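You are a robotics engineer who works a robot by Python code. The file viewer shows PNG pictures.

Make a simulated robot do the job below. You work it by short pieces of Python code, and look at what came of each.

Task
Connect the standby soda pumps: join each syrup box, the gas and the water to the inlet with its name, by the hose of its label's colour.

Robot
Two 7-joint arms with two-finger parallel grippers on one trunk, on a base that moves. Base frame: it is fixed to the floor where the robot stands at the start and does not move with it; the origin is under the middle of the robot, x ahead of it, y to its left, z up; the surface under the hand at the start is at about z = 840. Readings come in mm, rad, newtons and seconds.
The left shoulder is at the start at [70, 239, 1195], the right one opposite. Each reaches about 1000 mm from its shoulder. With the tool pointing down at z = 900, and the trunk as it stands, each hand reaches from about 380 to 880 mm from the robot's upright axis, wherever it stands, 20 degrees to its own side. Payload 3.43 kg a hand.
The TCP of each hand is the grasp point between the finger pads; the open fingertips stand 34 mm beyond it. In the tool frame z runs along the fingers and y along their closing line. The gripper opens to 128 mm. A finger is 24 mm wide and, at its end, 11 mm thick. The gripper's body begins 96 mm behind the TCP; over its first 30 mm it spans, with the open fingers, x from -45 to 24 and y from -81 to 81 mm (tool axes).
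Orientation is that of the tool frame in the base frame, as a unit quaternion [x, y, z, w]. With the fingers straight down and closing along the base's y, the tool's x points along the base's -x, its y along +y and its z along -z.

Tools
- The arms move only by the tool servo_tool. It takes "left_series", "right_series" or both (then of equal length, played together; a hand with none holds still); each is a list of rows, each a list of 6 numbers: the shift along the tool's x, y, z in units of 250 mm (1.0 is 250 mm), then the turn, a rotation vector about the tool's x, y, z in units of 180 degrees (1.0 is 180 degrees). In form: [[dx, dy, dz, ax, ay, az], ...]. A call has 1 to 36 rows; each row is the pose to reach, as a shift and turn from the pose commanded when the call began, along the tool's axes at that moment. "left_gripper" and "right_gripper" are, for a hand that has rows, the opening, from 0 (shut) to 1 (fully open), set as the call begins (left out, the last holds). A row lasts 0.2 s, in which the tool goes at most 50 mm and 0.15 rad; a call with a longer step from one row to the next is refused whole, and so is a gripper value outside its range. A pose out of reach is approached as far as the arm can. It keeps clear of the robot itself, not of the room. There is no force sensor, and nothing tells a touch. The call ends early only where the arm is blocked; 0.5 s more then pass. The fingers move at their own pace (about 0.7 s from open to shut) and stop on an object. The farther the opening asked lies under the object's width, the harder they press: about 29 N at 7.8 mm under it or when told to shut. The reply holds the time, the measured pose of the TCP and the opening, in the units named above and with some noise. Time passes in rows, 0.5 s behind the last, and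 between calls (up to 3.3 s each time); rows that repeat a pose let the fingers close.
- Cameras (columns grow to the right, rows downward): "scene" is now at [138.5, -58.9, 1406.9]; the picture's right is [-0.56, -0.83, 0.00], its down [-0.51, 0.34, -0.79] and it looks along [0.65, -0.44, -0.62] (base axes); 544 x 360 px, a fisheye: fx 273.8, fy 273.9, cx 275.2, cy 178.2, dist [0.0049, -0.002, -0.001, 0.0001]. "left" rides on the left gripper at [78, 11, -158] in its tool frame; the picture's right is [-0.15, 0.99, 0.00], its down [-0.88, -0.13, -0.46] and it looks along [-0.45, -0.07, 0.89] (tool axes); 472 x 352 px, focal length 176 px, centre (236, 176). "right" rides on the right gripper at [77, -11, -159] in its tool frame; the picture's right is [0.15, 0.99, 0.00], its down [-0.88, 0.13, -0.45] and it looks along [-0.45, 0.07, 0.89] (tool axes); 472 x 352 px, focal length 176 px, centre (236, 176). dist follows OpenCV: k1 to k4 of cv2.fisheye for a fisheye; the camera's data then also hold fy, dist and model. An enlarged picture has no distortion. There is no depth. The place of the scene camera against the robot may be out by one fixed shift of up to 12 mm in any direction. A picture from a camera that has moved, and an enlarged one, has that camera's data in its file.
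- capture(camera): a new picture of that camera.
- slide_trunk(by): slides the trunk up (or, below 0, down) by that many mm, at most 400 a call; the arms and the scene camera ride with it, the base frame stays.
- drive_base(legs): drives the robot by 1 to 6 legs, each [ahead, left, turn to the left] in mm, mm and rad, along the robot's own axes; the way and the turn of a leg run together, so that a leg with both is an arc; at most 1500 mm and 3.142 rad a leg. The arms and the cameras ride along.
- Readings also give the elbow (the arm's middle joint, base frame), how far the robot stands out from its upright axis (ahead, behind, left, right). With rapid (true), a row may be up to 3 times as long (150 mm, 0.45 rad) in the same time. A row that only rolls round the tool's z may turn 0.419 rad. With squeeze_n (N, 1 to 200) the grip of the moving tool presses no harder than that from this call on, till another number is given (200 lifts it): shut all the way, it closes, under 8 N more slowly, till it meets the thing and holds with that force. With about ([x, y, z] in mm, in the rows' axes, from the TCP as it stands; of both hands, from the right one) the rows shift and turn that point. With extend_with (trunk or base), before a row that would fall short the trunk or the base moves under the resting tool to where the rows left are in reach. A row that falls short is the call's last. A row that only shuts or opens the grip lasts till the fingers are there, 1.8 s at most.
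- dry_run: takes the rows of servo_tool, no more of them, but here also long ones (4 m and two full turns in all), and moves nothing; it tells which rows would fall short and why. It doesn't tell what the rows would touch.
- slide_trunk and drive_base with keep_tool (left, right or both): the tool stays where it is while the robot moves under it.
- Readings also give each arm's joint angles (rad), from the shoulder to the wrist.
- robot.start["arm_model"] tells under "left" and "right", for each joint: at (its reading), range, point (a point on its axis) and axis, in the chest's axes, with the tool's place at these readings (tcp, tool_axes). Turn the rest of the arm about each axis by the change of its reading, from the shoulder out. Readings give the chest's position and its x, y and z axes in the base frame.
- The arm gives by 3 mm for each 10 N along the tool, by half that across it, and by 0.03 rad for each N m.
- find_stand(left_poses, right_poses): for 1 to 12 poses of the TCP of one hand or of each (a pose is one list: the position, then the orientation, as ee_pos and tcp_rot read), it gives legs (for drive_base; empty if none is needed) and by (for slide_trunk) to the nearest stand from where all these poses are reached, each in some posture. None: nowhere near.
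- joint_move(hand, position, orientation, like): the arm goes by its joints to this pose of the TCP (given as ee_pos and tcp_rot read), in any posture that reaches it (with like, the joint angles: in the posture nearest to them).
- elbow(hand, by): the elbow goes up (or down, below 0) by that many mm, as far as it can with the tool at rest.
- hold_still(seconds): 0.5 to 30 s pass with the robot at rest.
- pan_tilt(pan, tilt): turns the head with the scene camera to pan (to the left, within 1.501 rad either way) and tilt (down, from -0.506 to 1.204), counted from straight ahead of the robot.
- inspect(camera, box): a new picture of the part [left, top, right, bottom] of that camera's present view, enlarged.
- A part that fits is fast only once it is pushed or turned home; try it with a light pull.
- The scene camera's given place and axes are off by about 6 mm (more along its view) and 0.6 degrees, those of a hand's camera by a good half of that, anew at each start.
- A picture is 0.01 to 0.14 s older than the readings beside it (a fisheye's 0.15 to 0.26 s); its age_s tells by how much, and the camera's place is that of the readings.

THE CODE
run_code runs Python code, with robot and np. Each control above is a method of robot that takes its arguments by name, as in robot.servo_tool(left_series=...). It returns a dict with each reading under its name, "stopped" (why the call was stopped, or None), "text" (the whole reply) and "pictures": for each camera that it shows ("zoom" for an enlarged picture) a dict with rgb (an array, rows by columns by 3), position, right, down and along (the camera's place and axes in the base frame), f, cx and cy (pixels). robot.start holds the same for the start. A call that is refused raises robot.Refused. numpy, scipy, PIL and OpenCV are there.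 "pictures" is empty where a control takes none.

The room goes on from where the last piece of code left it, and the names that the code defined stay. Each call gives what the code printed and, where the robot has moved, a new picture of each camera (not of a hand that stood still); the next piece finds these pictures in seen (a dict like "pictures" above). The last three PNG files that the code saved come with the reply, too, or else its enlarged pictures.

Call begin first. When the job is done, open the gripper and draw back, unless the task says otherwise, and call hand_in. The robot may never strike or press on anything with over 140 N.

Request:
begin()

```text
The code runs in /workdir/runs/start0.
time: 0.0
left_ee_pos: [706.8, -26.6, 1221.2]
left_tcp_rot: [0.001, 1.0, 0.001, -0.001]
left_gripper_width: 127.9
left_joint angles: [1.946, -0.028, -1.503, 0.777, -1.342, 1.871, -2.29]
left_elbow: [467.8, 195.3, 1352.7]
right_ee_pos: [408.9, -442.0, 1248.2]
right_tcp_rot: [0.0, 1.0, 0.0, 0.0]
right_gripper_width: 127.6
right_joint angles: [-0.056, 2.112, 0.473, 1.957, -0.918, 1.691, -2.566]
right_elbow: [112.8, -597.9, 1424.7]
trunk travel left (down, up): [-675.0, 265.0]
robot x, y, heading: [0.5, -3.1, 0.001]
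stands out: [762.0, 299.0, 299.0, 689.0]
chest position: [3.3, -2.2, 1194.0]
chest axes: [[1.0, 0.0, -0.0036], [0.0, 1.0, 0.002], [0.0036, -0.002, 1.0]]
head pan, tilt: [-0.592, 0.66]
at 0 s; pictures: scene, right, left
```

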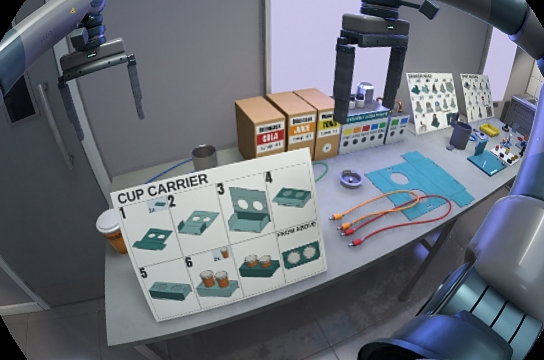

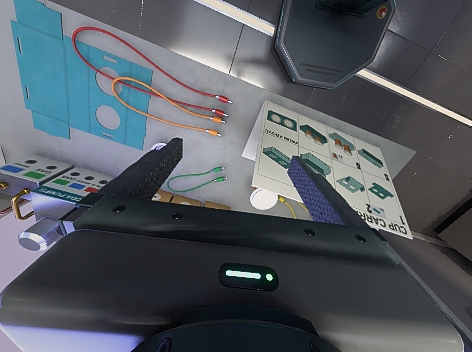

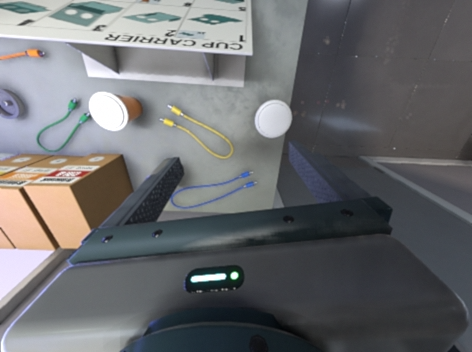

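```python
s=robot.start
print(s.keys())
for k,v in s['pictures'].items():
    print(k,{a:(b if a!='rgb' else b.shape) for a,b in v.items()})
print(s['arm_model'])
print(s['text'])
r=robot.inspect(camera='scene',box=[220,60,420,200])
r=robot.inspect(camera='scene',box=[320,60,544,250])
```

```text
dict_keys(['stopped', 'text', 'time', 'left_ee_pos', 'left_tcp_rot', 'left_gripper_width', 'left_joint angles', 'left_elbow', 'right_ee_pos', 'right_tcp_rot', 'right_gripper_width', 'right_joint angles', 'right_elbow', 'trunk travel left (down, up)', 'robot x, y, heading', 'stands out', 'chest position', 'chest axes', 'head pan, tilt', 'pictures', 'arm_model'])
scene {'position': array([ 138.5,  -58.9, 1406.9]), 'right': array([-5.582e-01, -8.297e-01,  4.000e-04]), 'down': array([-0.5116,  0.3438, -0.7875]), 'along': array([ 0.6532, -0.4397, -0.6164]), 'f': 273.8, 'cx': 275.2, 'cy': 178.2, 'fy': 273.9, 'dist': array([ 0.0049, -0.002 , -0.001 ,  0.0001]), 'model': 'fisheye', 'age_s': 0.231, 'rgb': (360, 544, 3)}
right {'position': array([ 331.6, -454.1, 1407.7]), 'right': array([-0.1453,  0.9894,  0.0016]), 'down': array([0.8805, 0.1285, 0.4563]), 'along': array([ 0.4512,  0.0678, -0.8898]), 'f': 176.3, 'cx': 236.0, 'cy': 176.0, 'age_s': 0.036, 'rgb': (352, 472, 3)}
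left {'position': array([ 628.7,  -16. , 1380.7]), 'right': array([0.1471, 0.9891, 0.0013]), 'down': array([ 0.8809, -0.1315,  0.4547]), 'along': array([ 0.45  , -0.0658, -0.8906]), 'f': 176.3, 'cx': 236.0, 'cy': 176.0, 'age_s': 0.033, 'rgb': (352, 472, 3)}
{'left': {'at': [1.94534, -0.0274, -1.50273, 0.77667, -1.34129, 1.87134, -2.289], 'range': [[-1.15192, 2.96706], [-0.40143, 2.56563], [-2.56563, 2.56563], [0.03491, 2.51327], [-2.86234, 2.86234], [-2.00713, 2.00713], [-3.00197, 3.00197]], 'point': [[65.7, 165.7, 0.3], [65.7, 241.8, 0.1], [185.1, 238.4, 47.6], [462.0, 197.8, 160.1], [552.0, 143.1, 199.7], [695.6, -21.2, 268.9], [695.9, -21.4, 213.9]], 'axis': [[0.0, -1.0, 0.002], [-0.3692, 0.0018, 0.9293], [-0.929, 0.0267, -0.3692], [0.3667, -0.0698, -0.9277], [-0.6273, 0.7179, -0.3019], [0.7525, 0.6586, 0.0027], [-0.006, 0.0028, 1.0]], 'slides': [False, False, False, False, False, False, False], 'tcp': [697.0, -21.9, 32.9], 'tool_axes': [[-1.0, -0.0007, -0.006], [-0.0007, 1.0, -0.0028], [0.006, -0.0028, -1.0]]}, 'right': {'at': [-0.05515, 2.11132, 0.47368, 1.95739, -0.91804, 1.69192, -2.56563], 'range': [[-1.15192, 2.96706], [-0.40143, 2.56563], [-2.56563, 2.56563], [0.03491, 2.51327], [-2.86234, 2.86234], [-2.00713, 2.00713], [-3.00197, 3.00197]], 'point': [[65.7, -160.9, 0.9], [65.7, -237.1, 1.1], [69.1, -347.1, 67.3], [106.7, -596.3, 233.2], [208.3, -561.0, 266.5], [398.7, -437.2, 294.9], [399.0, -437.3, 239.9]], 'axis': [[0.0, -1.0, 0.002], [-0.9987, 0.0001, 0.0515], [0.0265, -0.8564, 0.5157], [-0.4163, 0.4595, 0.7846], [0.8318, 0.5409, 0.1245], [-0.5445, 0.8387, -0.006], [0.0064, -0.003, -1.0]], 'slides': [False, False, False, False, False, False, False], 'tcp': [400.2, -437.9, 59.0], 'tool_axes': [[-1.0, 0.0002, -0.0064], [0.0002, 1.0, -0.003], [0.0064, -0.003,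 -1.0]]}}
time: 0.0
left_ee_pos: [706.8, -26.6, 1221.2]
left_tcp_rot: [0.001, 1.0, 0.001, -0.001]
left_gripper_width: 127.9
left_joint angles: [1.946, -0.028, -1.503, 0.777, -1.342, 1.871, -2.29]
left_elbow: [467.8, 195.3, 1352.7]
right_ee_pos: [408.9, -442.0, 1248.2]
right_tcp_rot: [0.0, 1.0, 0.0, 0.0]
right_gripper_width: 127.6
right_joint angles: [-0.056, 2.112, 0.473, 1.957, -0.918, 1.691, -2.566]
right_elbow: [112.8, -597.9, 1424.7]
trunk travel left (down, up): [-675.0, 265.0]
robot x, y, heading: [0.5, -3.1, 0.001]
stands out: [762.0, 299.0, 299.0, 689.0]
chest position: [3.3, -2.2, 1194.0]
chest axes: [[1.0, 0.0, -0.0036], [0.0, 1.0, 0.002], [0.0036, -0.002, 1.0]]
head pan, tilt: [-0.592, 0.66]
at 0 s; pictures: 002_zoom.png, 003_zoom.png
```

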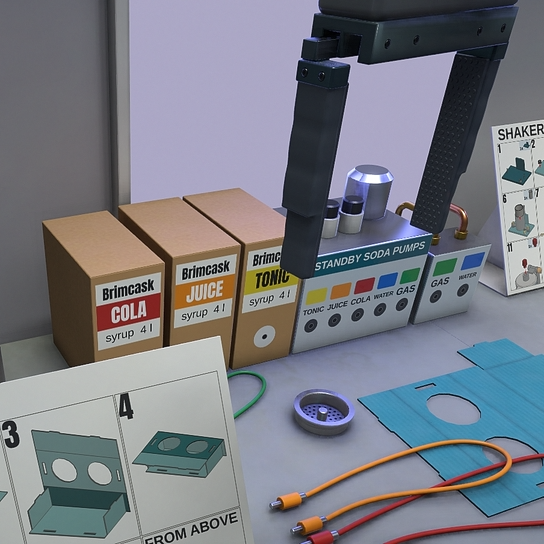

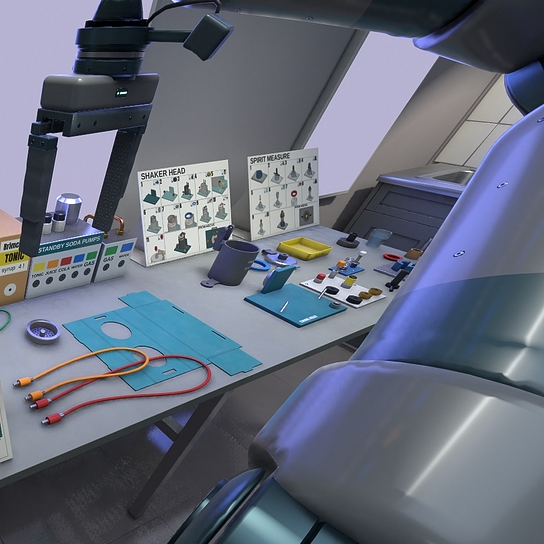

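```python
import cv2
from PIL import Image, ImageDraw
from scipy.spatial.transform import Rotation as Rot
np.set_printoptions(precision=1,suppress=True,linewidth=160)
def ray(p,u,v):
    fy=p.get('fy',p['f'])
    x=(u-p['cx'])/p['f']; y=(v-p['cy'])/fy
    if p.get('model')=='fisheye':
        td=np.hypot(x,y); k=p['dist']; t=td
        for _ in range(10):
            t=td/(1+k[0]*t**2+k[1]*t**4+k[2]*t**6+k[3]*t**8)
        d=np.array([np.sin(t)*x/max(td,1e-9),np.sin(t)*y/max(td,1e-9),np.cos(t)])
    else:
        d=np.array([x,y,1.]);d/=np.linalg.norm(d)
    return np.array(p['position'],float), d[0]*np.array(p['right'])+d[1]*np.array(p['down'])+d[2]*np.array(p['along'])
def onz(p,u,v,z=840):
    o,d=ray(p,u,v); return o+d*(z-o[2])/d[2]
def onplane(p,u,v,p0,n):
    o,d=ray(p,u,v); return o+d*np.dot(np.array(p0)-o,n)/np.dot(d,n)
def proj(p,X):
    X=np.array(X,float)-p['position']
    c=np.array([X@p['right'],X@p['down'],X@p['along']])
    if p.get('model')=='fisheye':
        r=np.hypot(c[0],c[1]); t=np.arctan2(r,c[2]);k=p['dist']
        td=t*(1+k[0]*t**2+k[1]*t**4+k[2]*t**6+k[3]*t**8)
        return np.array([p['cx']+p['f']*td*c[0]/r,p['cy']+p['fy']*td*c[1]/r])
    return np.array([p['cx']+p['f']*c[0]/c[2],p['cy']+p.get('fy',p['f'])*c[1]/c[2]])
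def tri(obs):
    A=np.zeros((3,3));b=np.zeros(3);rs=[]
    for p,u,v in obs:
        o,d=ray(p,u,v);d/=np.linalg.norm(d);M=np.eye(3)-np.outer(d,d);A+=M;b+=M@o;rs.append((o,d))
    X=np.linalg.solve(A,b)
    return X,np.array([np.linalg.norm(np.cross(X-o,d)) for o,d in rs])
S=s['pictures']
for n,uv in dict(cola_bl=(243,160),tonic_b=(315,160),pump_l=(339,155),pump_r=(384,145),gw_r=(408,138),strainer=(350,181),or1=(335,217),or2=(342,227),red1=(345,232),red2=(352,243),tab_fl=(107,346),tab_f=(420,240),card_l=(160,321),card_r=(327,272)).items():
    print(n,onz(S['scene'],*uv))
print()
for n,uv in dict(g1=(73,103),g2=(84,119),y1=(173,109),y2=(166,122),b1=(246,174),b2=(250,184),bm=(172,200),cup=(125,108),cup2=(270,120),box=(132,190),tabc=(274,205)).items():
    print(n,onz(S['left'],*uv))
print()
for n,uv in dict(r1=(222,100),r2=(220,113),o1=(218,120),o2=(214,133),g1=(219,169),g2=(221,179)).items():
    print(n,onz(S['right'],*uv))
```

```text
cola_bl [ 896.1 -425.4  840. ]
tonic_b [ 747.7 -646.7  840. ]
pump_l [ 722.4 -748.4  840. ]
pump_r [ 671.  -976.7  840. ]
gw_r [  646.8 -1141.4   840. ]
strainer [ 584.6 -665.7  840. ]
or1 [ 491.1 -505.4  840. ]
or2 [ 450.5 -494.9  840. ]
red1 [ 431.9 -488.8  840. ]
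red2 [ 391.9 -476.9  840. ]
tab_fl [447.9 180.3 840. ]
tab_f [ 271.3 -646.7  840. ]
card_l [455.5  35.6 840. ]
card_r [ 363.5 -361.7  840. ]

g1 [ 603.3 -479.5  840. ]
g2 [ 648.7 -472.   840. ]
y1 [ 660.5 -203.7  840. ]
y2 [ 692.6 -235.5  840. ]
b1 [899.4 -21.  840. ]
b2 [940.5 -11.8 840. ]
bm [ 965.5 -304.7  840. ]
cup [ 637.6 -339.3  840. ]
cup2 [732.5  71.1 840. ]
box [ 902.6 -433.1  840. ]
tabc [1044.1   67.4  840. ]

r1 [ 375.1 -488.7  840. ]
r2 [ 412.3 -490.7  840. ]
o1 [ 433.8 -494.7  840. ]
o2 [ 475.9 -503.4  840. ]
g1 [ 600.6 -474.5  840. ]
g2 [ 639.6 -463.2  840. ]
at 0 s; pictures: none, as the robot has not moved
```

```python
def save(p,name,scale=2):
    im=Image.fromarray(np.asarray(p['rgb']).astype(np.uint8))
    if scale!=1: im=im.resize((int(im.width*scale),int(im.height*scale)),Image.LANCZOS)
    im.save(name)
r=robot.inspect(camera='left',box=[130,80,300,230]); L0=r['pictures']['zoom']
print({a:(b if a!='rgb' else b.shape) for a,b in L0.items()})
r=robot.inspect(camera='left',box=[0,40,150,190]); L1=r['pictures']['zoom']
r=robot.inspect(camera='right',box=[60,10,260,210]); R0=r['pictures']['zoom']
```

```text
{'position': array([ 628.7,  -16. , 1380.7]), 'right': array([0.1, 1. , 0. ]), 'down': array([ 0.9, -0.1,  0.5]), 'along': array([ 0.5, -0.1, -0.9]), 'f': 413.8, 'cx': 285.3, 'cy': 225.3, 'age_s': 0.033, 'rgb': (352, 472, 3)}
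at 0 s; pictures: 004_zoom.png, 005_zoom.png, 006_zoom.png
```

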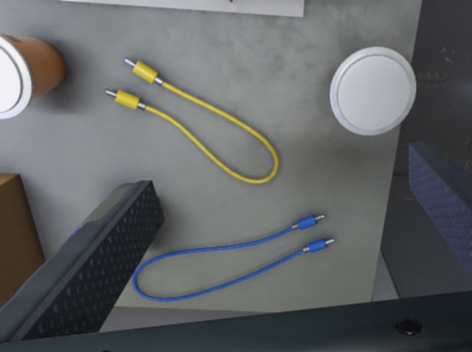

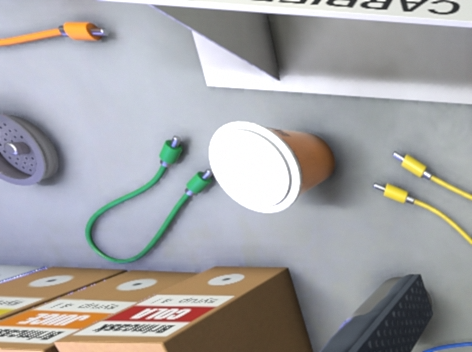

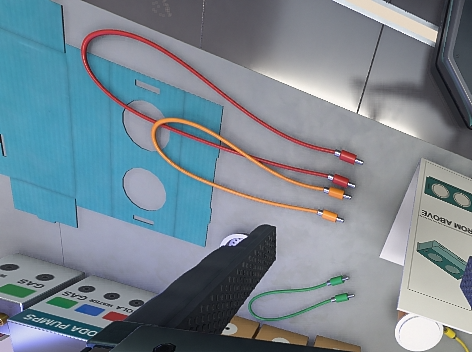

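```python
import time
ST={'r':robot.start}
def upd(r):
    ST['r']=r
    if r.get('stopped'): print('STOPPED:',r['stopped'])
    return r
def pose(h):
    r=ST['r']; return np.array(r[h+'_ee_pos'],float), Rot.from_quat(r[h+'_tcp_rot']).as_matrix()
r=upd(robot.pan_tilt(pan=-0.1,tilt=0.65))
print(r['text'])
A1=robot.capture(camera='scene')['pictures']['scene']; save(A1,'a1.png')
r=upd(robot.pan_tilt(pan=-0.9,tilt=0.9))
A2=robot.capture(camera='scene')['pictures']['scene']; save(A2,'a2.png')
r=upd(robot.pan_tilt(pan=-1.4,tilt=1.0))
A3=robot.capture(camera='scene')['pictures']['scene']; save(A3,'a3.png')
```

```text
time: 1.3
left_ee_pos: [706.9, -26.9, 1221.4]
left_tcp_rot: [0.001, 1.0, 0.001, -0.001]
left_gripper_width: 127.9
left_joint angles: [1.946, -0.03, -1.503, 0.771, -1.342, 1.873, -2.292]
left_elbow: [464.6, 194.1, 1352.5]
right_ee_pos: [408.7, -442.2, 1248.1]
right_tcp_rot: [0.0, 1.0, 0.0, -0.001]
right_gripper_width: 127.6
right_joint angles: [-0.054, 2.11, 0.473, 1.957, -0.918, 1.693, -2.566]
right_elbow: [112.8, -597.9, 1424.7]
trunk travel left (down, up): [-675.0, 265.0]
robot x, y, heading: [0.5, -3.1, 0.001]
stands out: [762.0, 299.0, 299.0, 690.0]
chest position: [3.3, -2.2, 1194.0]
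chest axes: [[1.0, 0.0, -0.0036], [0.0, 1.0, 0.002], [0.0036, -0.002, 1.0]]
head pan, tilt: [-0.101, 0.649]
at 4 s; pictures: scene, a1.png, a2.png, a3.png
```

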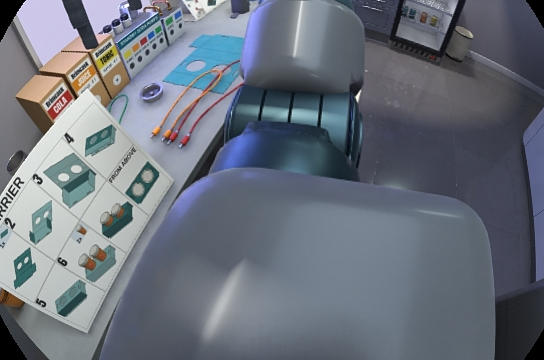

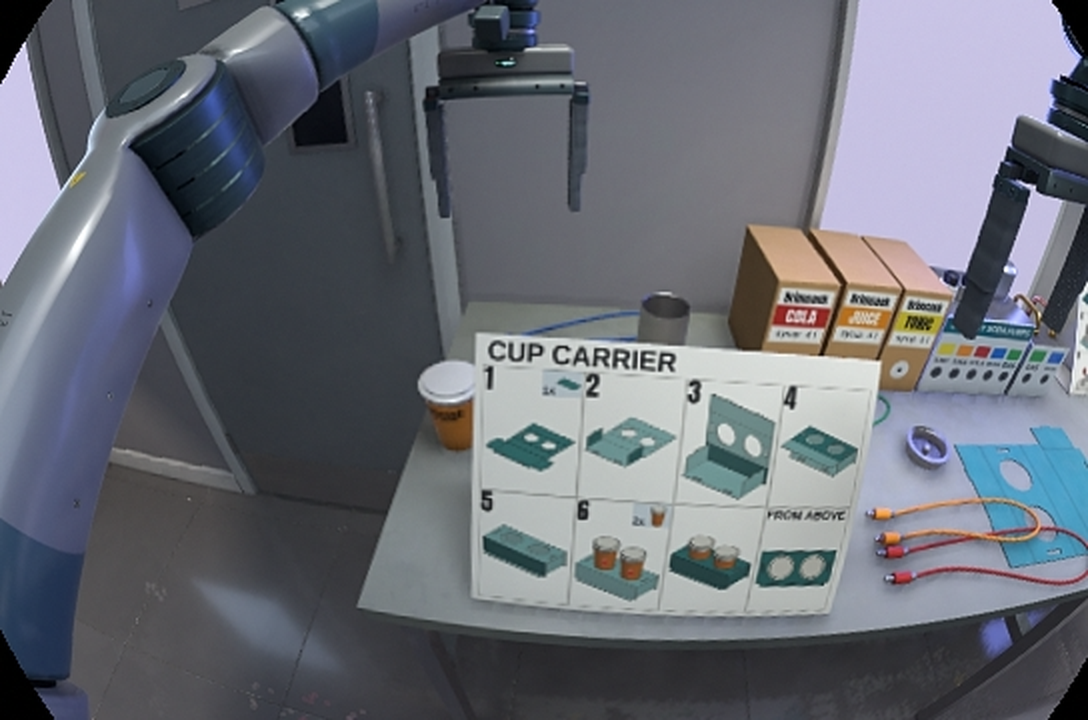

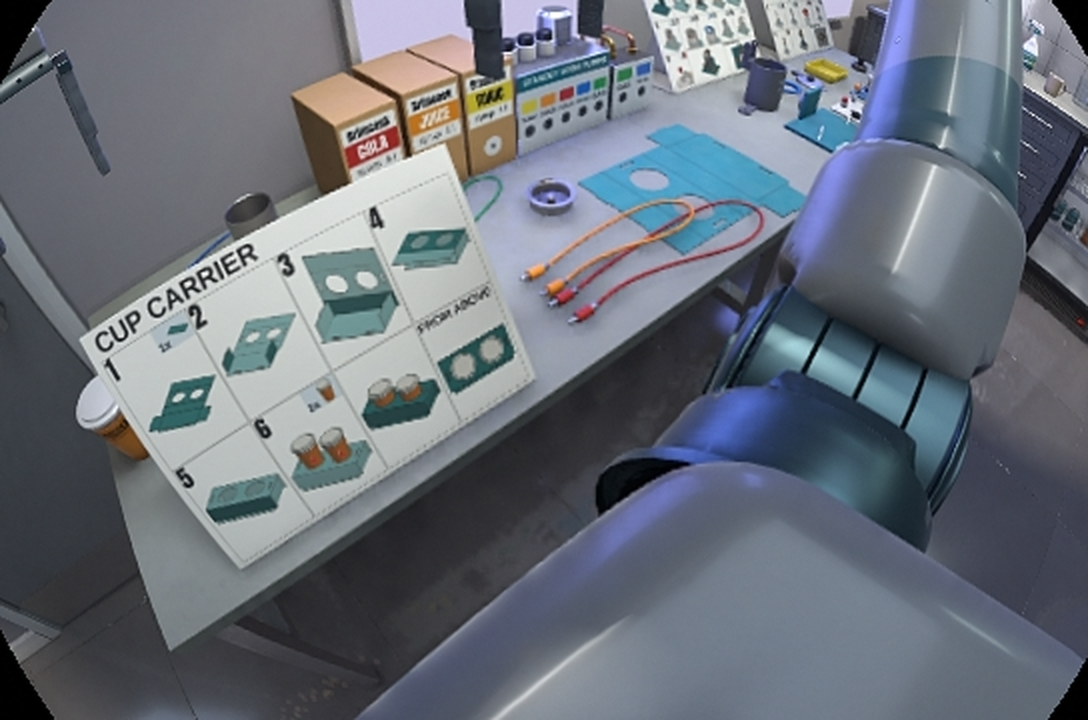

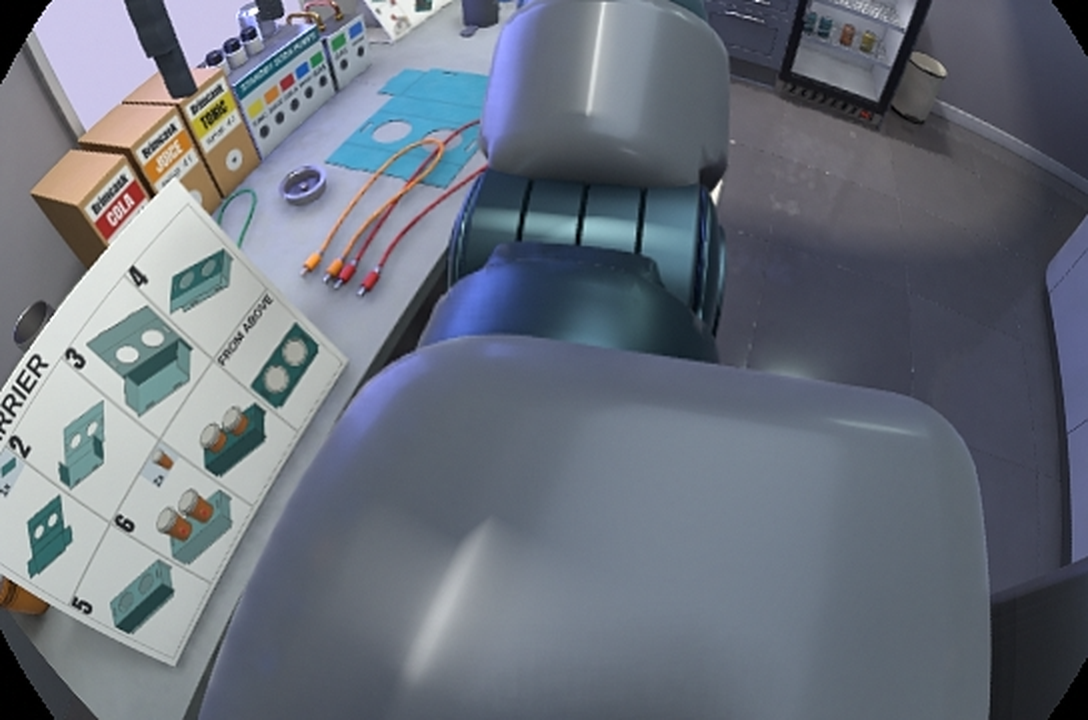

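```python
pts=[onz(A2,u/2,v/2) for u,v in [(169,650),(400,493),(600,358),(770,243)]]
pts+= [onz(A1,u/2,v/2) for u,v in [(357,606),(700,637),(1000,613)]]
pts=np.array(pts);print(pts)
k=np.polyfit(pts[:,1],pts[:,0],1);print(k,np.arctan(k[0]))
# card top corners
print(tri([(A1,474/2,333/2),(S['left'],252,54)]))
print(tri([(A1,880/2,363/2),(S['right'],243,155)]))
for uv in [(474,333),(880,363)]:
    for z in (1080,1100,1120): print(onz(A1,uv[0]/2,uv[1]/2,z))
for z in (940,960,980): print('steel',onz(A1,665/2,305/2,z))
print(tri([(A1,447/2,380/2),(S['left'],273,119)]))
```

```text
[[ 446.7  174.2  840. ]
 [ 383.8 -153.9  840. ]
 [ 321.8 -442.7  840. ]
 [ 236.5 -815.3  840. ]
 [ 447.   182.1  840. ]
 [ 373.8 -199.2  840. ]
 [ 281.9 -618.3  840. ]]
[  0.2 412.3] 0.20744943423440534
(array([ 595.1,   14. , 1104.3]), array([3.6, 3.6]))
(array([ 478.7, -405.2, 1090.5]), array([35.1, 35.1]))
[ 630.8   20.  1080. ]
[ 601.9   18.  1100. ]
[ 572.9   16.  1120. ]
[ 532.8 -415.7 1080. ]
[ 509.8 -391.1 1100. ]
[ 486.8 -366.6 1120. ]
steel [ 882.5 -274.5  940. ]
steel [ 851.4 -263.3  960. ]
steel [ 820.4 -252.1  980. ]
(array([709.6,  63.7, 953.3]), array([3.7, 3.7]))
at 4 s; pictures: none, as the robot has not moved
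```

```python
ANG=-0.2075
Q=Rot.from_euler('z',-ANG).as_matrix()   # base -> table frame
def TP(p):
    q=dict(p)
    for k in ('position','right','down','along'): q[k]=Q@np.array(p[k],float)
    return q
def pose(h):
    r=ST['r']; return Q@np.array(r[h+'_ee_pos'],float), Q@Rot.from_quat(r[h+'_tcp_rot']).as_matrix()
def cap(c): return TP(robot.capture(camera=c)['pictures'][c])
def zoom(c,box): return TP(robot.inspect(camera=c,box=[int(round(b)) for b in box])['pictures']['zoom'])
def basepose():
    b=ST['r']['robot x, y, heading']; p=Q@np.array([b[0],b[1],0]); return np.array([p[0],p[1],b[2]-ANG])
def status():
    r=ST['r']
    for h in ('left','right'):
        p,R=pose(h); print(h,p,'x',np.round(R[:,0],3).tolist(),'z',np.round(R[:,2],3).tolist(),'w',r[h+'_gripper_width'],'q',r[h+'_joint angles'],'elb',Q@np.array(r[h+'_elbow']))
    print('base',np.round(basepose(),3).tolist(),'chest z',r['chest position'][2],'t',r['time'])
r=upd(robot.drive_base(legs=[[0,0,-0.2085],[0,-520,0]]))
r=upd(robot.pan_tilt(pan=0.0,tilt=0.7))
status()
B1=cap('scene'); save(B1,'b1.png')
```

```text
left [ 707.2 -547.9 1222.2] x [-1.0, -0.007, 0.002] z [-0.002, -0.0, -1.0] w 127.9 q [1.946, -0.03, -1.503, 0.771, -1.342, 1.873, -2.292] elb [ 468.4 -329.2 1352.9]
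right [ 413.3 -967.3 1248. ] x [-1.0, -0.005, 0.002] z [-0.002, 0.002, -1.0] w 127.6 q [-0.056, 2.11, 0.473, 1.957, -0.918, 1.693, -2.566] elb [  116.3 -1125.9  1424.8]
base [0.605, -525.651, 0.005] chest z 1194.2 t 10.3
at 10 s; pictures: scene, right, left, b1.png
```

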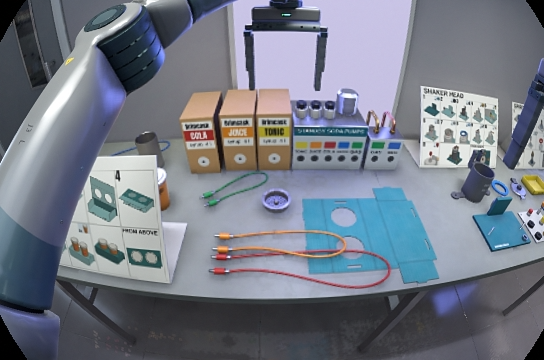

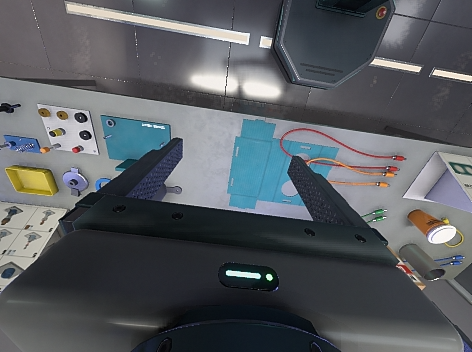

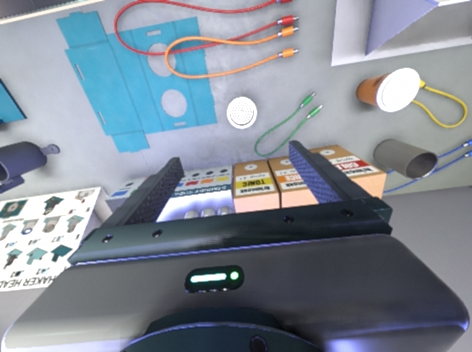

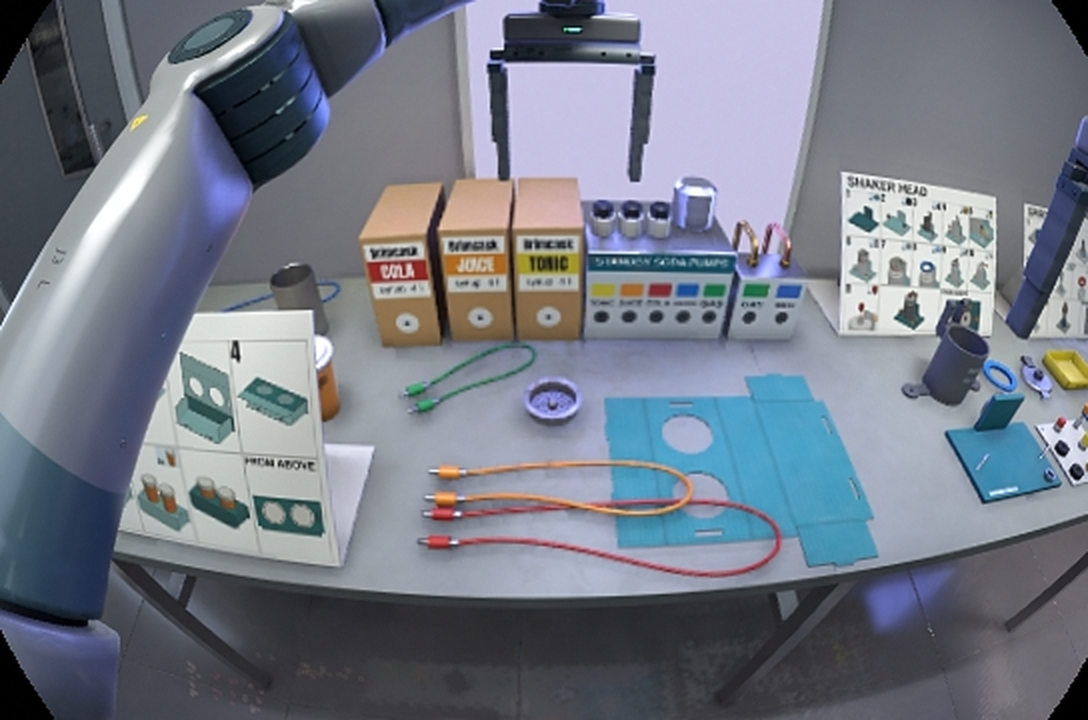

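```python
Z1=zoom('scene',[175,95,295,185]); save(Z1,'z1.png',2)
Z2=zoom('scene',[288,100,408,180]); save(Z2,'z2.png',2)
Z3=zoom('scene',[190,185,280,280]); save(Z3,'z3.png',2)
print(Z1['rgb'].shape,Z1['position'])
```

```text
(544, 544, 3) [ 155.4 -528.2 1403. ]
at 10 s; pictures: z1.png, z2.png, z3.png
```

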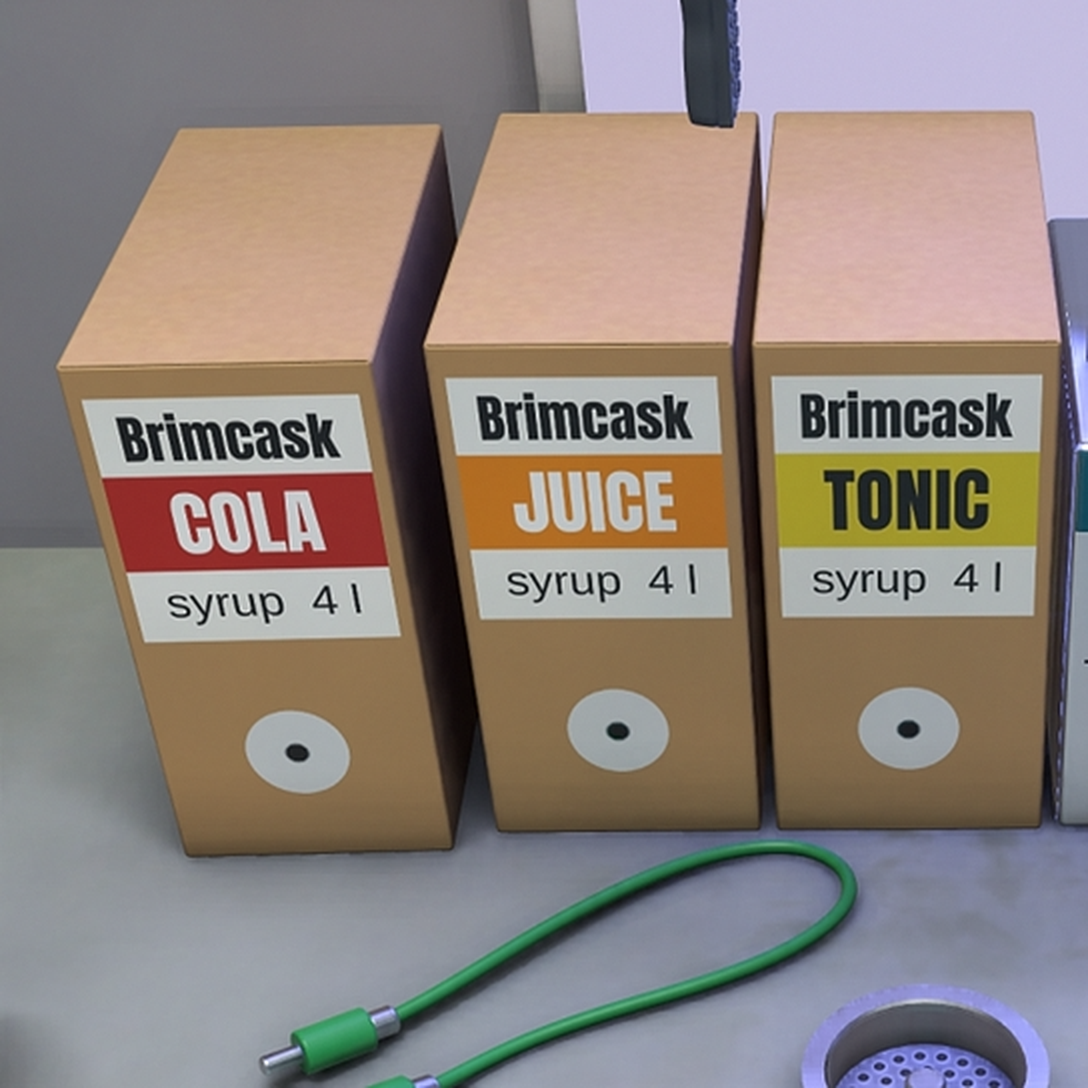

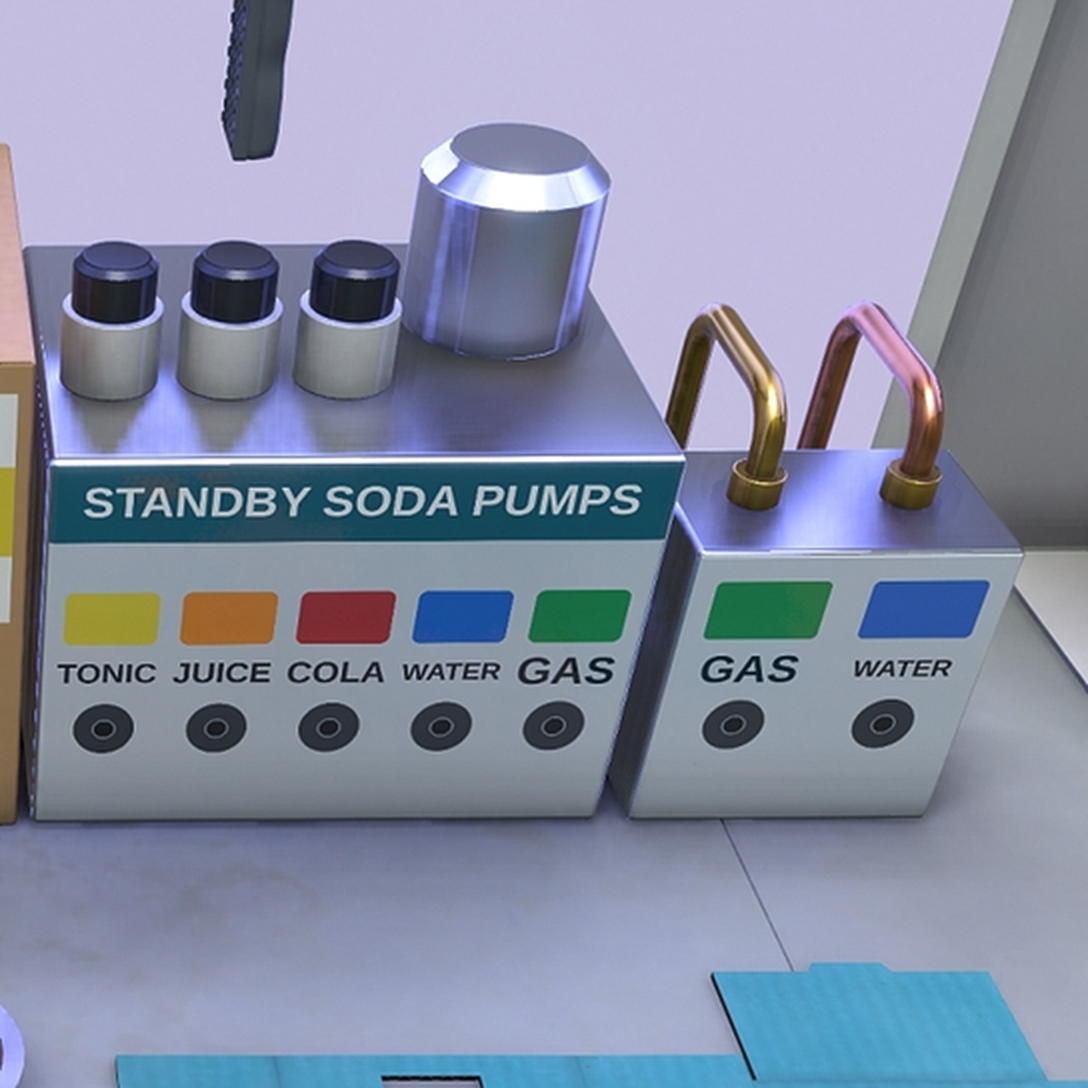

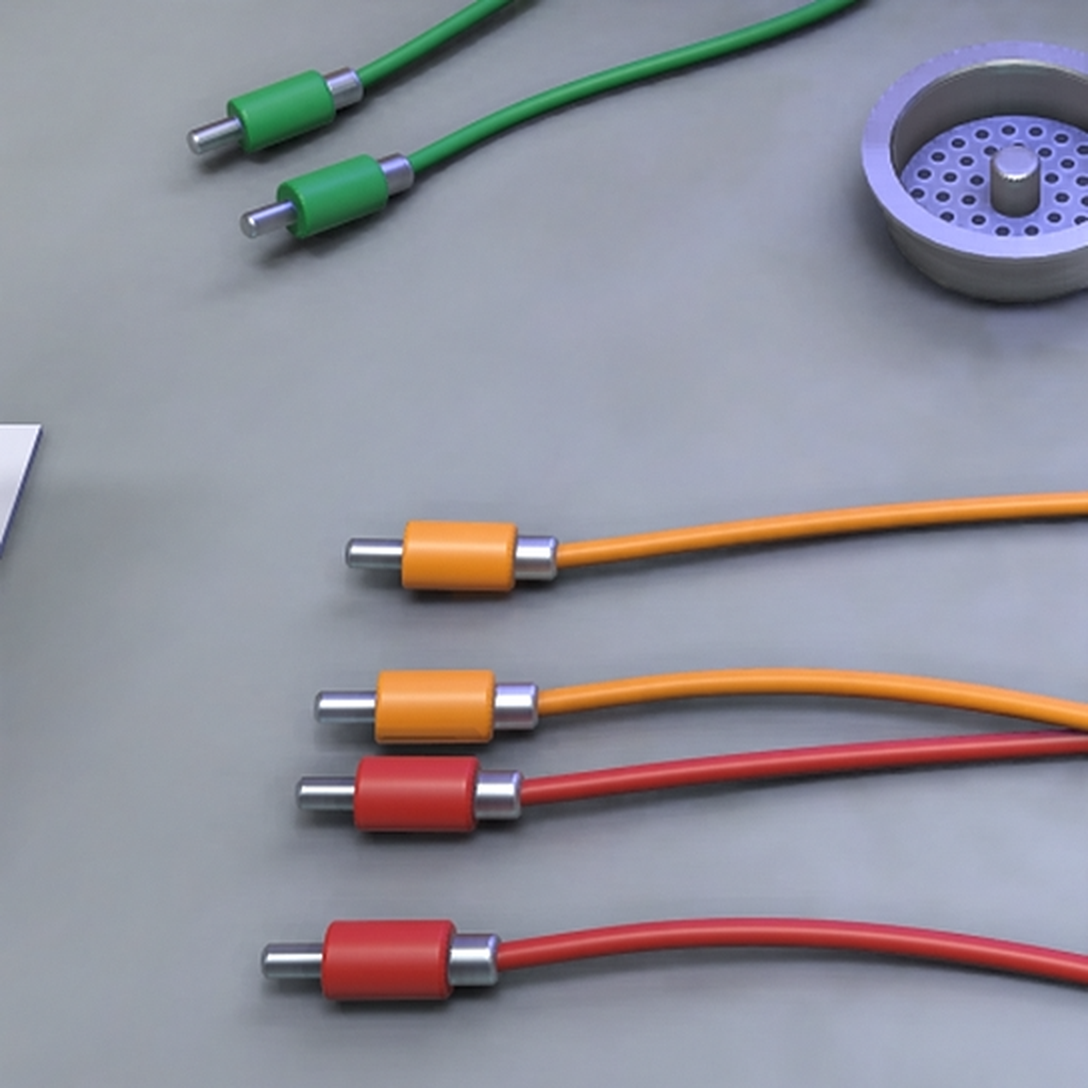

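```python
def z2(p,u,v,z=840): return onz(p,(u+.5)/2-.5,(v+.5)/2-.5,z)
def p2(p,u,v,p0,n): return onplane(p,(u+.5)/2-.5,(v+.5)/2-.5,p0,np.array(n,float))
print('plug red')
for uv in [(261,961),(323,961),(453,960),(498,959),(390,921),(390,1000),(295,944),(295,978),(475,934),(475,985),(750,918),(750,946)]: print(uv,z2(Z3,*uv,848))
print('orange', z2(Z3,346,554,848),z2(Z3,460,555,848),z2(Z3,557,558,848),'|',z2(Z3,315,707,848),z2(Z3,435,707,848),z2(Z3,538,705,848),'| red',z2(Z3,297,793,848),z2(Z3,417,793,848),z2(Z3,521,794,848))
print('green', z2(Z3,192,143,848),z2(Z3,283,111,848),z2(Z3,359,82,848),'|',z2(Z3,245,225,848),z2(Z3,334,196,848),z2(Z3,411,168,848))
print('strainer',z2(Z3,1015,165,865),z2(Z3,863,150,865))
faces={}
for n,(Z,bl,br,tl,holes) in dict(cola=(Z1,(186,856),(452,849),(58,367),[(297,752)]),juice=(Z1,(498,831),(760,829),(425,346),[(618,731)]),tonic=(Z1,(777,828),(1040,826),(753,343),[(908,729)]),pump=(Z2,(35,820),(594,819),(50,460),[(103,728),(216,728),(329,727),(441,726),(553,725)]),gw=(Z2,(630,818),(922,816),(697,551),[(733,724),(882,724)])).items():
    a=z2(Z,*bl);b=z2(Z,*br);d=(a-b)/np.linalg.norm(a-b);nn=np.array([d[1],-d[0],0])
    print(n,a,b,'yaw',np.degrees(np.arctan2(nn[1],nn[0])).round(1),'top',p2(Z,*tl,a,nn),[p2(Z,*h,a,nn) for h in holes])
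```

```text
plug red
(261, 961) [ 474.7 -370.1  848. ]
(323, 961) [ 474.7 -383.1  848. ]
(453, 960) [ 475.  -410.4  848. ]
(498, 959) [ 475.3 -419.8  848. ]
(390, 921) [ 484.  -395.6  848. ]
(390, 1000) [ 466.  -398.6  848. ]
(295, 944) [ 478.6 -376.5  848. ]
(295, 978) [ 470.8 -378.   848. ]
(475, 934) [ 481.  -414.1  848. ]
(475, 985) [ 469.4 -415.8  848. ]
(750, 918) [ 484.9 -472.   848. ]
(750, 946) [ 478.4 -472.5  848. ]
orange [ 579.8 -369.2  848. ] [ 579.6 -396.3  848. ] [ 578.8 -419.5  848. ] | [ 537.2 -369.8  848. ] [ 537.2 -396.9  848. ] [ 537.8 -420.2  848. ] | red [ 514.9 -369.9  848. ] [ 515.  -396.4  848. ] [ 514.8 -419.4  848. ]
green [ 718.6 -302.   848. ] [ 731.3 -324.6  848. ] [ 743.1 -343.7  848. ] | [ 687.6 -323.   848. ] [ 698.4 -344.7  848. ] [ 709.1 -363.8  848. ]
strainer [ 693.5 -528.1  865. ] [ 699.1 -487.8  865. ]
cola [ 841.2 -244.2  840. ] [ 845.7 -345.8  840. ] yaw 2.5 top [ 841.3 -244.9 1046.5] [array([ 843.4, -294.9,  888.2])]
juice [ 856.8 -362.   840. ] [ 858.2 -464.   840. ] yaw 0.8 top [ 856.8 -362.3 1046.1] [array([ 857.5, -412.7,  887.7])]
tonic [ 858.8 -470.6  840. ] [ 860.2 -573.1  840. ] yaw 0.8 top [ 858.8 -470.9 1046.2] [array([ 859.5, -521.8,  887.2])]
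pump [ 862.  -580.9  840. ] [ 863.  -810.9  840. ] yaw 0.3 top [ 862.  -579.9 1006.7] [array([ 862.1, -606.2,  886.7]), array([ 862.3, -651.1,  886.6]), array([ 862.5, -696. ,  887. ]), array([ 862.7, -740.4,  887.4]), array([ 862.9, -784.9,  887.8])]
gw [ 863.7 -825.8  840. ] [ 865.2 -946.3  840. ] yaw 0.7 top [ 863.7 -823.6  967.5] [array([ 864.1, -856.7,  887.5]), array([ 864.8, -916.2,  887. ])]
at 10 s; pictures: none, as the robot has not moved
```

```python
from scipy.optimize import least_squares
AM=robot.start['arm_model']
def chest():
    r=ST['r']; return Q@np.array(r['chest position']), Q@np.array(r['chest axes']).T
def fk(h,q,ch=None):
    m=AM[h]; R=np.eye(3); t=np.zeros(3); pts=[]
    for i in range(7):
        a=np.array(m['axis'][i]);a=a/np.linalg.norm(a);p=np.array(m['point'][i])
        pts.append(R@p+t)
        Ri=Rot.from_rotvec(a*(q[i]-m['at'][i])).as_matrix()
        t=R@(p-Ri@p)+t; R=R@Ri
    c,C=ch or chest()
    return c+C@(R@np.array(m['tcp'])+t), C@R@np.array(m['tool_axes']).T, np.array([c+C@p for p in pts])
def ik(h,p,R,q0,ch=None,w=1.0):
    rg=np.array(AM[h]['range']);q0=np.clip(q0,rg[:,0]+.03,rg[:,1]-.03)
    def f(q):
        a,B,_=fk(h,q,ch); return np.r_[a-p,300*Rot.from_matrix(B@R.T).as_rotvec(),w*(q-q0)]
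    s=least_squares(f,q0,bounds=(rg[:,0]+.02,rg[:,1]-.02))
    return s.x,np.linalg.norm(s.fun[:6])
def toolR(yaw,tilt):
    # plug axis along yaw (deg, table frame), hand leaning back by tilt (deg)
    R0=np.array([[-1,0,0],[0,1,0],[0,0,-1.]])
    return Rot.from_euler('z',yaw,degrees=True).as_matrix()@Rot.from_euler('y',-tilt,degrees=True).as_matrix()@R0
def mkrows(p0,R0,wps,step=40,astep=0.12):
    rows=[];pa,Ra=p0,R0
    for w in wps:
        pb=np.array(w[0],float);Rb=Ra if w[1] is None else w[1]
        st=w[2] if len(w)>2 else step
        rv=Rot.from_matrix(Ra.T@Rb).as_rotvec()
        n=max(1,int(np.ceil(max(np.linalg.norm(pb-pa)/st,np.linalg.norm(rv)/astep))))
        for i in range(1,n+1):
            rows.append((pa+(pb-pa)*i/n,Ra@Rot.from_rotvec(rv*i/n).as_matrix()))
        pa,Ra=pb,Rb
    return rows
def rel(p0,R0,rows):
    return [list(map(float,np.r_[R0.T@(p-p0)/250,Rot.from_matrix(R0.T@R).as_rotvec()/np.pi])) for p,R in rows]
CMD={}
def move(h,wps,grip=None,step=40,astep=0.12,usecmd=False,hold=0,**kw):
    p0,R0=CMD[h] if (usecmd and h in CMD) else pose(h)
    rows=mkrows(p0,R0,wps,step,astep); rows+= [rows[-1]]*hold
    while rows:
        ch,rows=rows[:30],rows[30:]
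        a={h+'_series':rel(p0,R0,ch)}
        if grip is not None: a[h+'_gripper']=float(grip)/128
        r=upd(robot.servo_tool(**a,**kw))
        p0,R0=ch[-1]; CMD[h]=(p0,R0)
        if r['stopped']: CMD.pop(h); print(r['text']); return r
    p,R=pose(h); e=np.linalg.norm(p-p0); ea=np.degrees(np.linalg.norm(Rot.from_matrix(R.T@R0).as_rotvec()))
    if e>3 or ea>1.5: print('OFF by',p-p0,round(ea,2)); print(r['text'][:300])
    return r
def dry(h,wps):
    p0,R0=pose(h); rows=mkrows(p0,R0,wps,120,0.35)
    return robot.dry_run(**{h+'_series':rel(p0,R0,rows)})['text']
for h in ('left','right'):
    a,B,pts=fk(h,ST['r'][h+'_joint angles']);print(a,pose(h)[0]);print(pts)
print(toolR(0,20).round(2))
print(dry('left',[([620,-200,1300],toolR(0,0))]))
print(dry('right',[([600,-750,1150],toolR(0,20)),([780,-700,950],None),([840,-700,915],None)]))
```

```text
[ 703.6 -546.8 1225. ] [ 707.2 -547.9 1222.2]
[[  70.9 -362.2 1194.6]
 [  70.5 -286.1 1194.5]
 [ 190.1 -289.4 1241.7]
 [ 467.4 -329.5 1353.2]
 [ 558.  -383.6 1392.5]
 [ 703.2 -546.8 1461. ]
 [ 703.2 -546.8 1406. ]]
[ 408.6 -964.7 1250.2] [ 413.3 -967.3 1248. ]
[[   72.6  -688.8  1194.5]
 [   73.   -765.   1194.6]
 [   77.2  -875.2  1260.4]
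 [  116.9 -1124.8  1425.3]
 [  218.5 -1089.2  1458.2]
 [  408.5  -964.6  1486.1]
 [  408.4  -964.6  1431.1]]
[[-0.9  0.   0.3]
 [ 0.   1.   0. ]
 [-0.3  0.  -0.9]]
every row is in reach
right hand would fall short: row 5, 6, 7 (row 5: joint 1, 2 at its end (1 is at the shoulder); short by 12.0 mm and 0.0 rad; another posture of the arm reaches the last pose; with extend_with the robot looks for a place from which the rows are in reach)
at 10 s; pictures: scene
```

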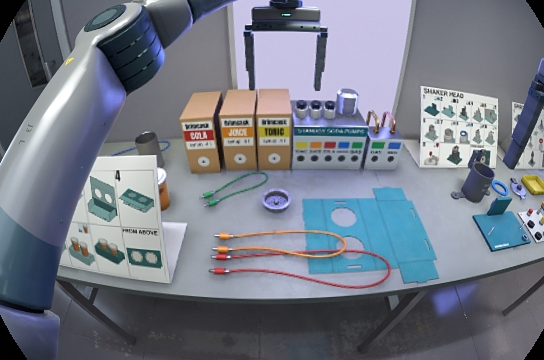

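```python
def chest_at(X,Y,z=1194): return (np.array([X+3,Y,z]),np.eye(3))
def grasp_pose(c,yaw,tilt=20,drop=3.0,fw=0.0):
    R=toolR(yaw,tilt); a=np.array([np.cos(np.radians(yaw)),np.sin(np.radians(yaw)),0])
    tip=np.array(c,float)+[0,0,-drop]+fw*a
    return tip-34*R[:,2],R
rng=np.random.default_rng(0)
def sols(h,p,R,ch,n=40):
    rg=np.array(AM[h]['range']);out=[]
    for i in range(n):
        q0=rg[:,0]+(rg[:,1]-rg[:,0])*rng.random(7)
        q,e=ik(h,p,R,q0,ch,w=0.05)
        if e<1:
            mg=np.min(np.minimum(q-rg[:,0],rg[:,1]-q)); out.append((mg,q,fk(h,q,ch)[2][3]))
    out.sort(key=lambda x:-x[0]);return out
np.set_printoptions(precision=2)
ch=chest_at(90,-450)
for name,(c,yaw) in dict(ins=([848,-700,887],0),pick=([580,-396,849],90),green=([698,-345,849],118)).items():
    p,R=grasp_pose(c,yaw);print(name,p)
    for mg,q,e in sols('right',p,R,ch,30)[:8]: print('  ',round(mg,2),q,e.round(0))
```

```text
ins [ 836.37 -700.    915.95]
   0.56 [ 1.28  0.66 -1.26  1.53 -2.05  1.45 -2.32] [ 505. -925. 1105.]
   0.54 [ 1.74  0.63 -2.02  1.53 -1.71  1.01 -2.17] [ 519. -916. 1245.]
   0.44 [ 1.16  0.62 -1.05  1.53  0.98 -1.57  0.76] [ 502. -911. 1066.]
   0.35 [ 1.08  0.57 -0.89  1.53  0.88 -1.65  0.69] [ 499. -896. 1036.]
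   0.26 [ 0.99  0.49 -0.71  1.53  0.76 -1.75  0.6 ] [ 497. -872. 1005.]
   0.25 [ 0.98  0.48 -0.69  1.53 -2.39  1.76 -2.55] [ 496. -869. 1001.]
   0.24 [ 1.9   0.54 -2.32  1.53 -1.55  0.81 -2.15] [ 525. -886. 1300.]
   0.05 [ 0.83  0.21 -0.24  1.53  0.32 -1.96  0.25] [ 492. -768.  937.]
pick [ 580.   -407.63  877.95]
   0.52 [ 1.14  0.38 -1.32  2.    1.25 -1.46 -0.04] [ 534. -817. 1032.]
   0.27 [ 1.92  0.19 -2.3   2.    1.61 -0.5   0.11] [ 565. -744. 1321.]
   0.09 [ 0.76  0.18 -0.83  2.    1.   -1.92 -0.26] [ 470. -741.  904.]
   0.02 [ 0.9   0.28 -1.01  2.   -2.03  1.74  2.98] [ 498. -779.  948.]
   0.02 [ 0.9   0.28 -1.01  2.   -2.03  1.74  2.98] [ 498. -779.  948.]
   0.02 [ 0.71  0.13 -0.76  2.    0.94 -1.99 -0.31] [ 457. -722.  888.]
green [ 703.46 -355.27  877.95]
   0.56 [ 1.42  0.16 -1.6   1.33  1.73 -1.27 -0.94] [ 582. -723. 1133.]
   0.56 [ 1.49  0.15 -1.71  1.33 -1.33  1.19  2.19] [ 585. -721. 1156.]
   0.55 [ 1.52  0.15 -1.76  1.33 -1.28  1.15  2.17] [ 586. -719. 1169.]
   0.53 [ 1.59  0.13 -1.88  1.33  1.97 -1.07 -1.  ] [ 587. -713. 1193.]
   0.53 [ 1.26  0.14 -1.32  1.33 -1.64  1.48  2.21] [ 569. -716. 1071.]
   0.53 [ 1.25  0.14 -1.32  1.33 -1.64  1.48  2.21] [ 569. -716. 1071.]
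   0.5 [ 1.24  0.14 -1.28  1.33 -1.67  1.5   2.21] [ 567. -714. 1064.]
   0.28 [ 1.8   0.01 -2.28  1.33 -0.69  0.82  1.91] [ 580. -667. 1275.]
at 10 s; pictures: none, as the robot has not moved
```

```python
def jmove(h,p,R,like=None):
    a=dict(hand=h,position=list(map(float,Q.T@np.array(p,float))),orientation=list(map(float,Rot.from_matrix(Q.T@R).as_quat())))
    if like is not None: a['like']=list(map(float,like))
    CMD.pop(h,None)
    return upd(robot.joint_move(**a))
move('left',[([560,-120,1330],toolR(0,0))])
q,e=ik('right',np.array([620,-800,1230.]),toolR(0,20),np.array([1.7,0.63,-2.0,1.53,1.43,-1.0,0.97]),w=0.5);print(q,e,fk('right',q)[2][3])
try:
    r=jmove('right',[620,-800,1230],toolR(0,20),q)
except robot.Refused as ex: print('refused',ex)
status()
```

```text
[ 2.24  0.82 -1.82  1.79  1.78 -1.52  0.94] 0.0006533610000517305 [  325.61 -1053.85  1386.23]
left [ 557.54 -117.87 1332.  ] x [-1.0, 0.003, -0.0] z [0.0, -0.002, -1.0] w 127.9 q [2.471, 0.831, -1.986, 1.388, -1.044, 1.946, -2.618] elb [ 273.38   11.57 1428.2 ]
right [ 619.36 -800.78 1228.8 ] x [-0.94, -0.0, -0.341] z [0.341, -0.002, -0.94] w 127.6 q [2.203, 0.831, -1.742, 1.805, 1.759, -1.566, 0.962] elb [  329.48 -1058.73  1375.1 ]
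base [0.605, -525.651, 0.005] chest z 1194.9 t 21.9
at 22 s; pictures: scene, right, left
```

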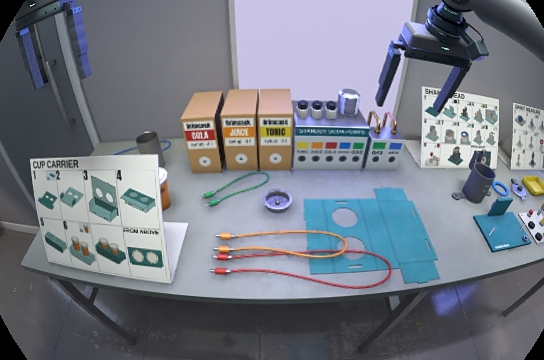

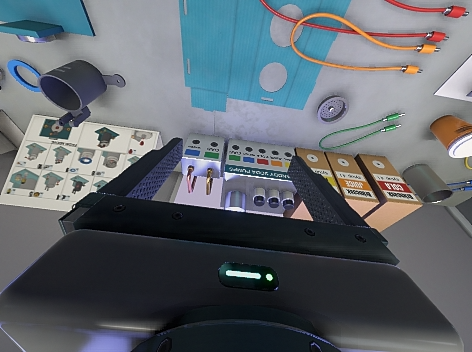

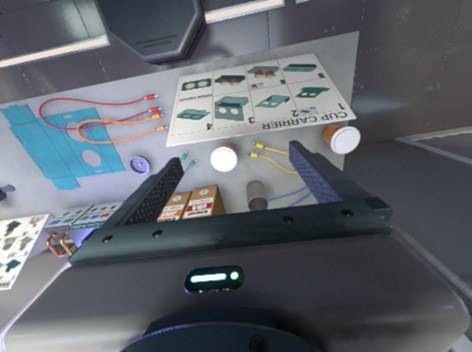

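```python
def drive_to(X,Y,hd=0.0):
    b=basepose(); d=np.array([X-b[0],Y-b[1]]); c,s_=np.cos(b[2]),np.sin(b[2])
    CMD.clear()
    r=upd(robot.drive_base(legs=[[float(c*d[0]+s_*d[1]),float(-s_*d[0]+c*d[1]),0.0]]))
    return r
drive_to(90,-450)
move('right',[([760,-720,1100],toolR(0,20)),([780,-720,935],None)])
status()
V=cap('right'); 
Zc=zoom('right',[130,60,340,220]); save(Zc,'z.png',2)
```

```text
left [ 643.89  -41.64 1332.1 ] x [-1.0, 0.003, -0.0] z [0.0, -0.002, -1.0] w 127.9 q [2.477, 0.826, -1.984, 1.375, -1.04, 1.955, -2.621] elb [ 359.55   90.11 1428.2 ]
right [ 780.09 -718.2   937.2 ] x [-0.94, -0.0, -0.341] z [0.341, -0.002, -0.94] w 127.6 q [1.766, 0.789, -1.937, 1.778, 1.344, -1.134, 1.065] elb [ 481.81 -967.29 1241.4 ]
base [88.293, -449.963, 0.006] chest z 1188.9 t 26.6
at 27 s; pictures: scene, right, left, z.png
```

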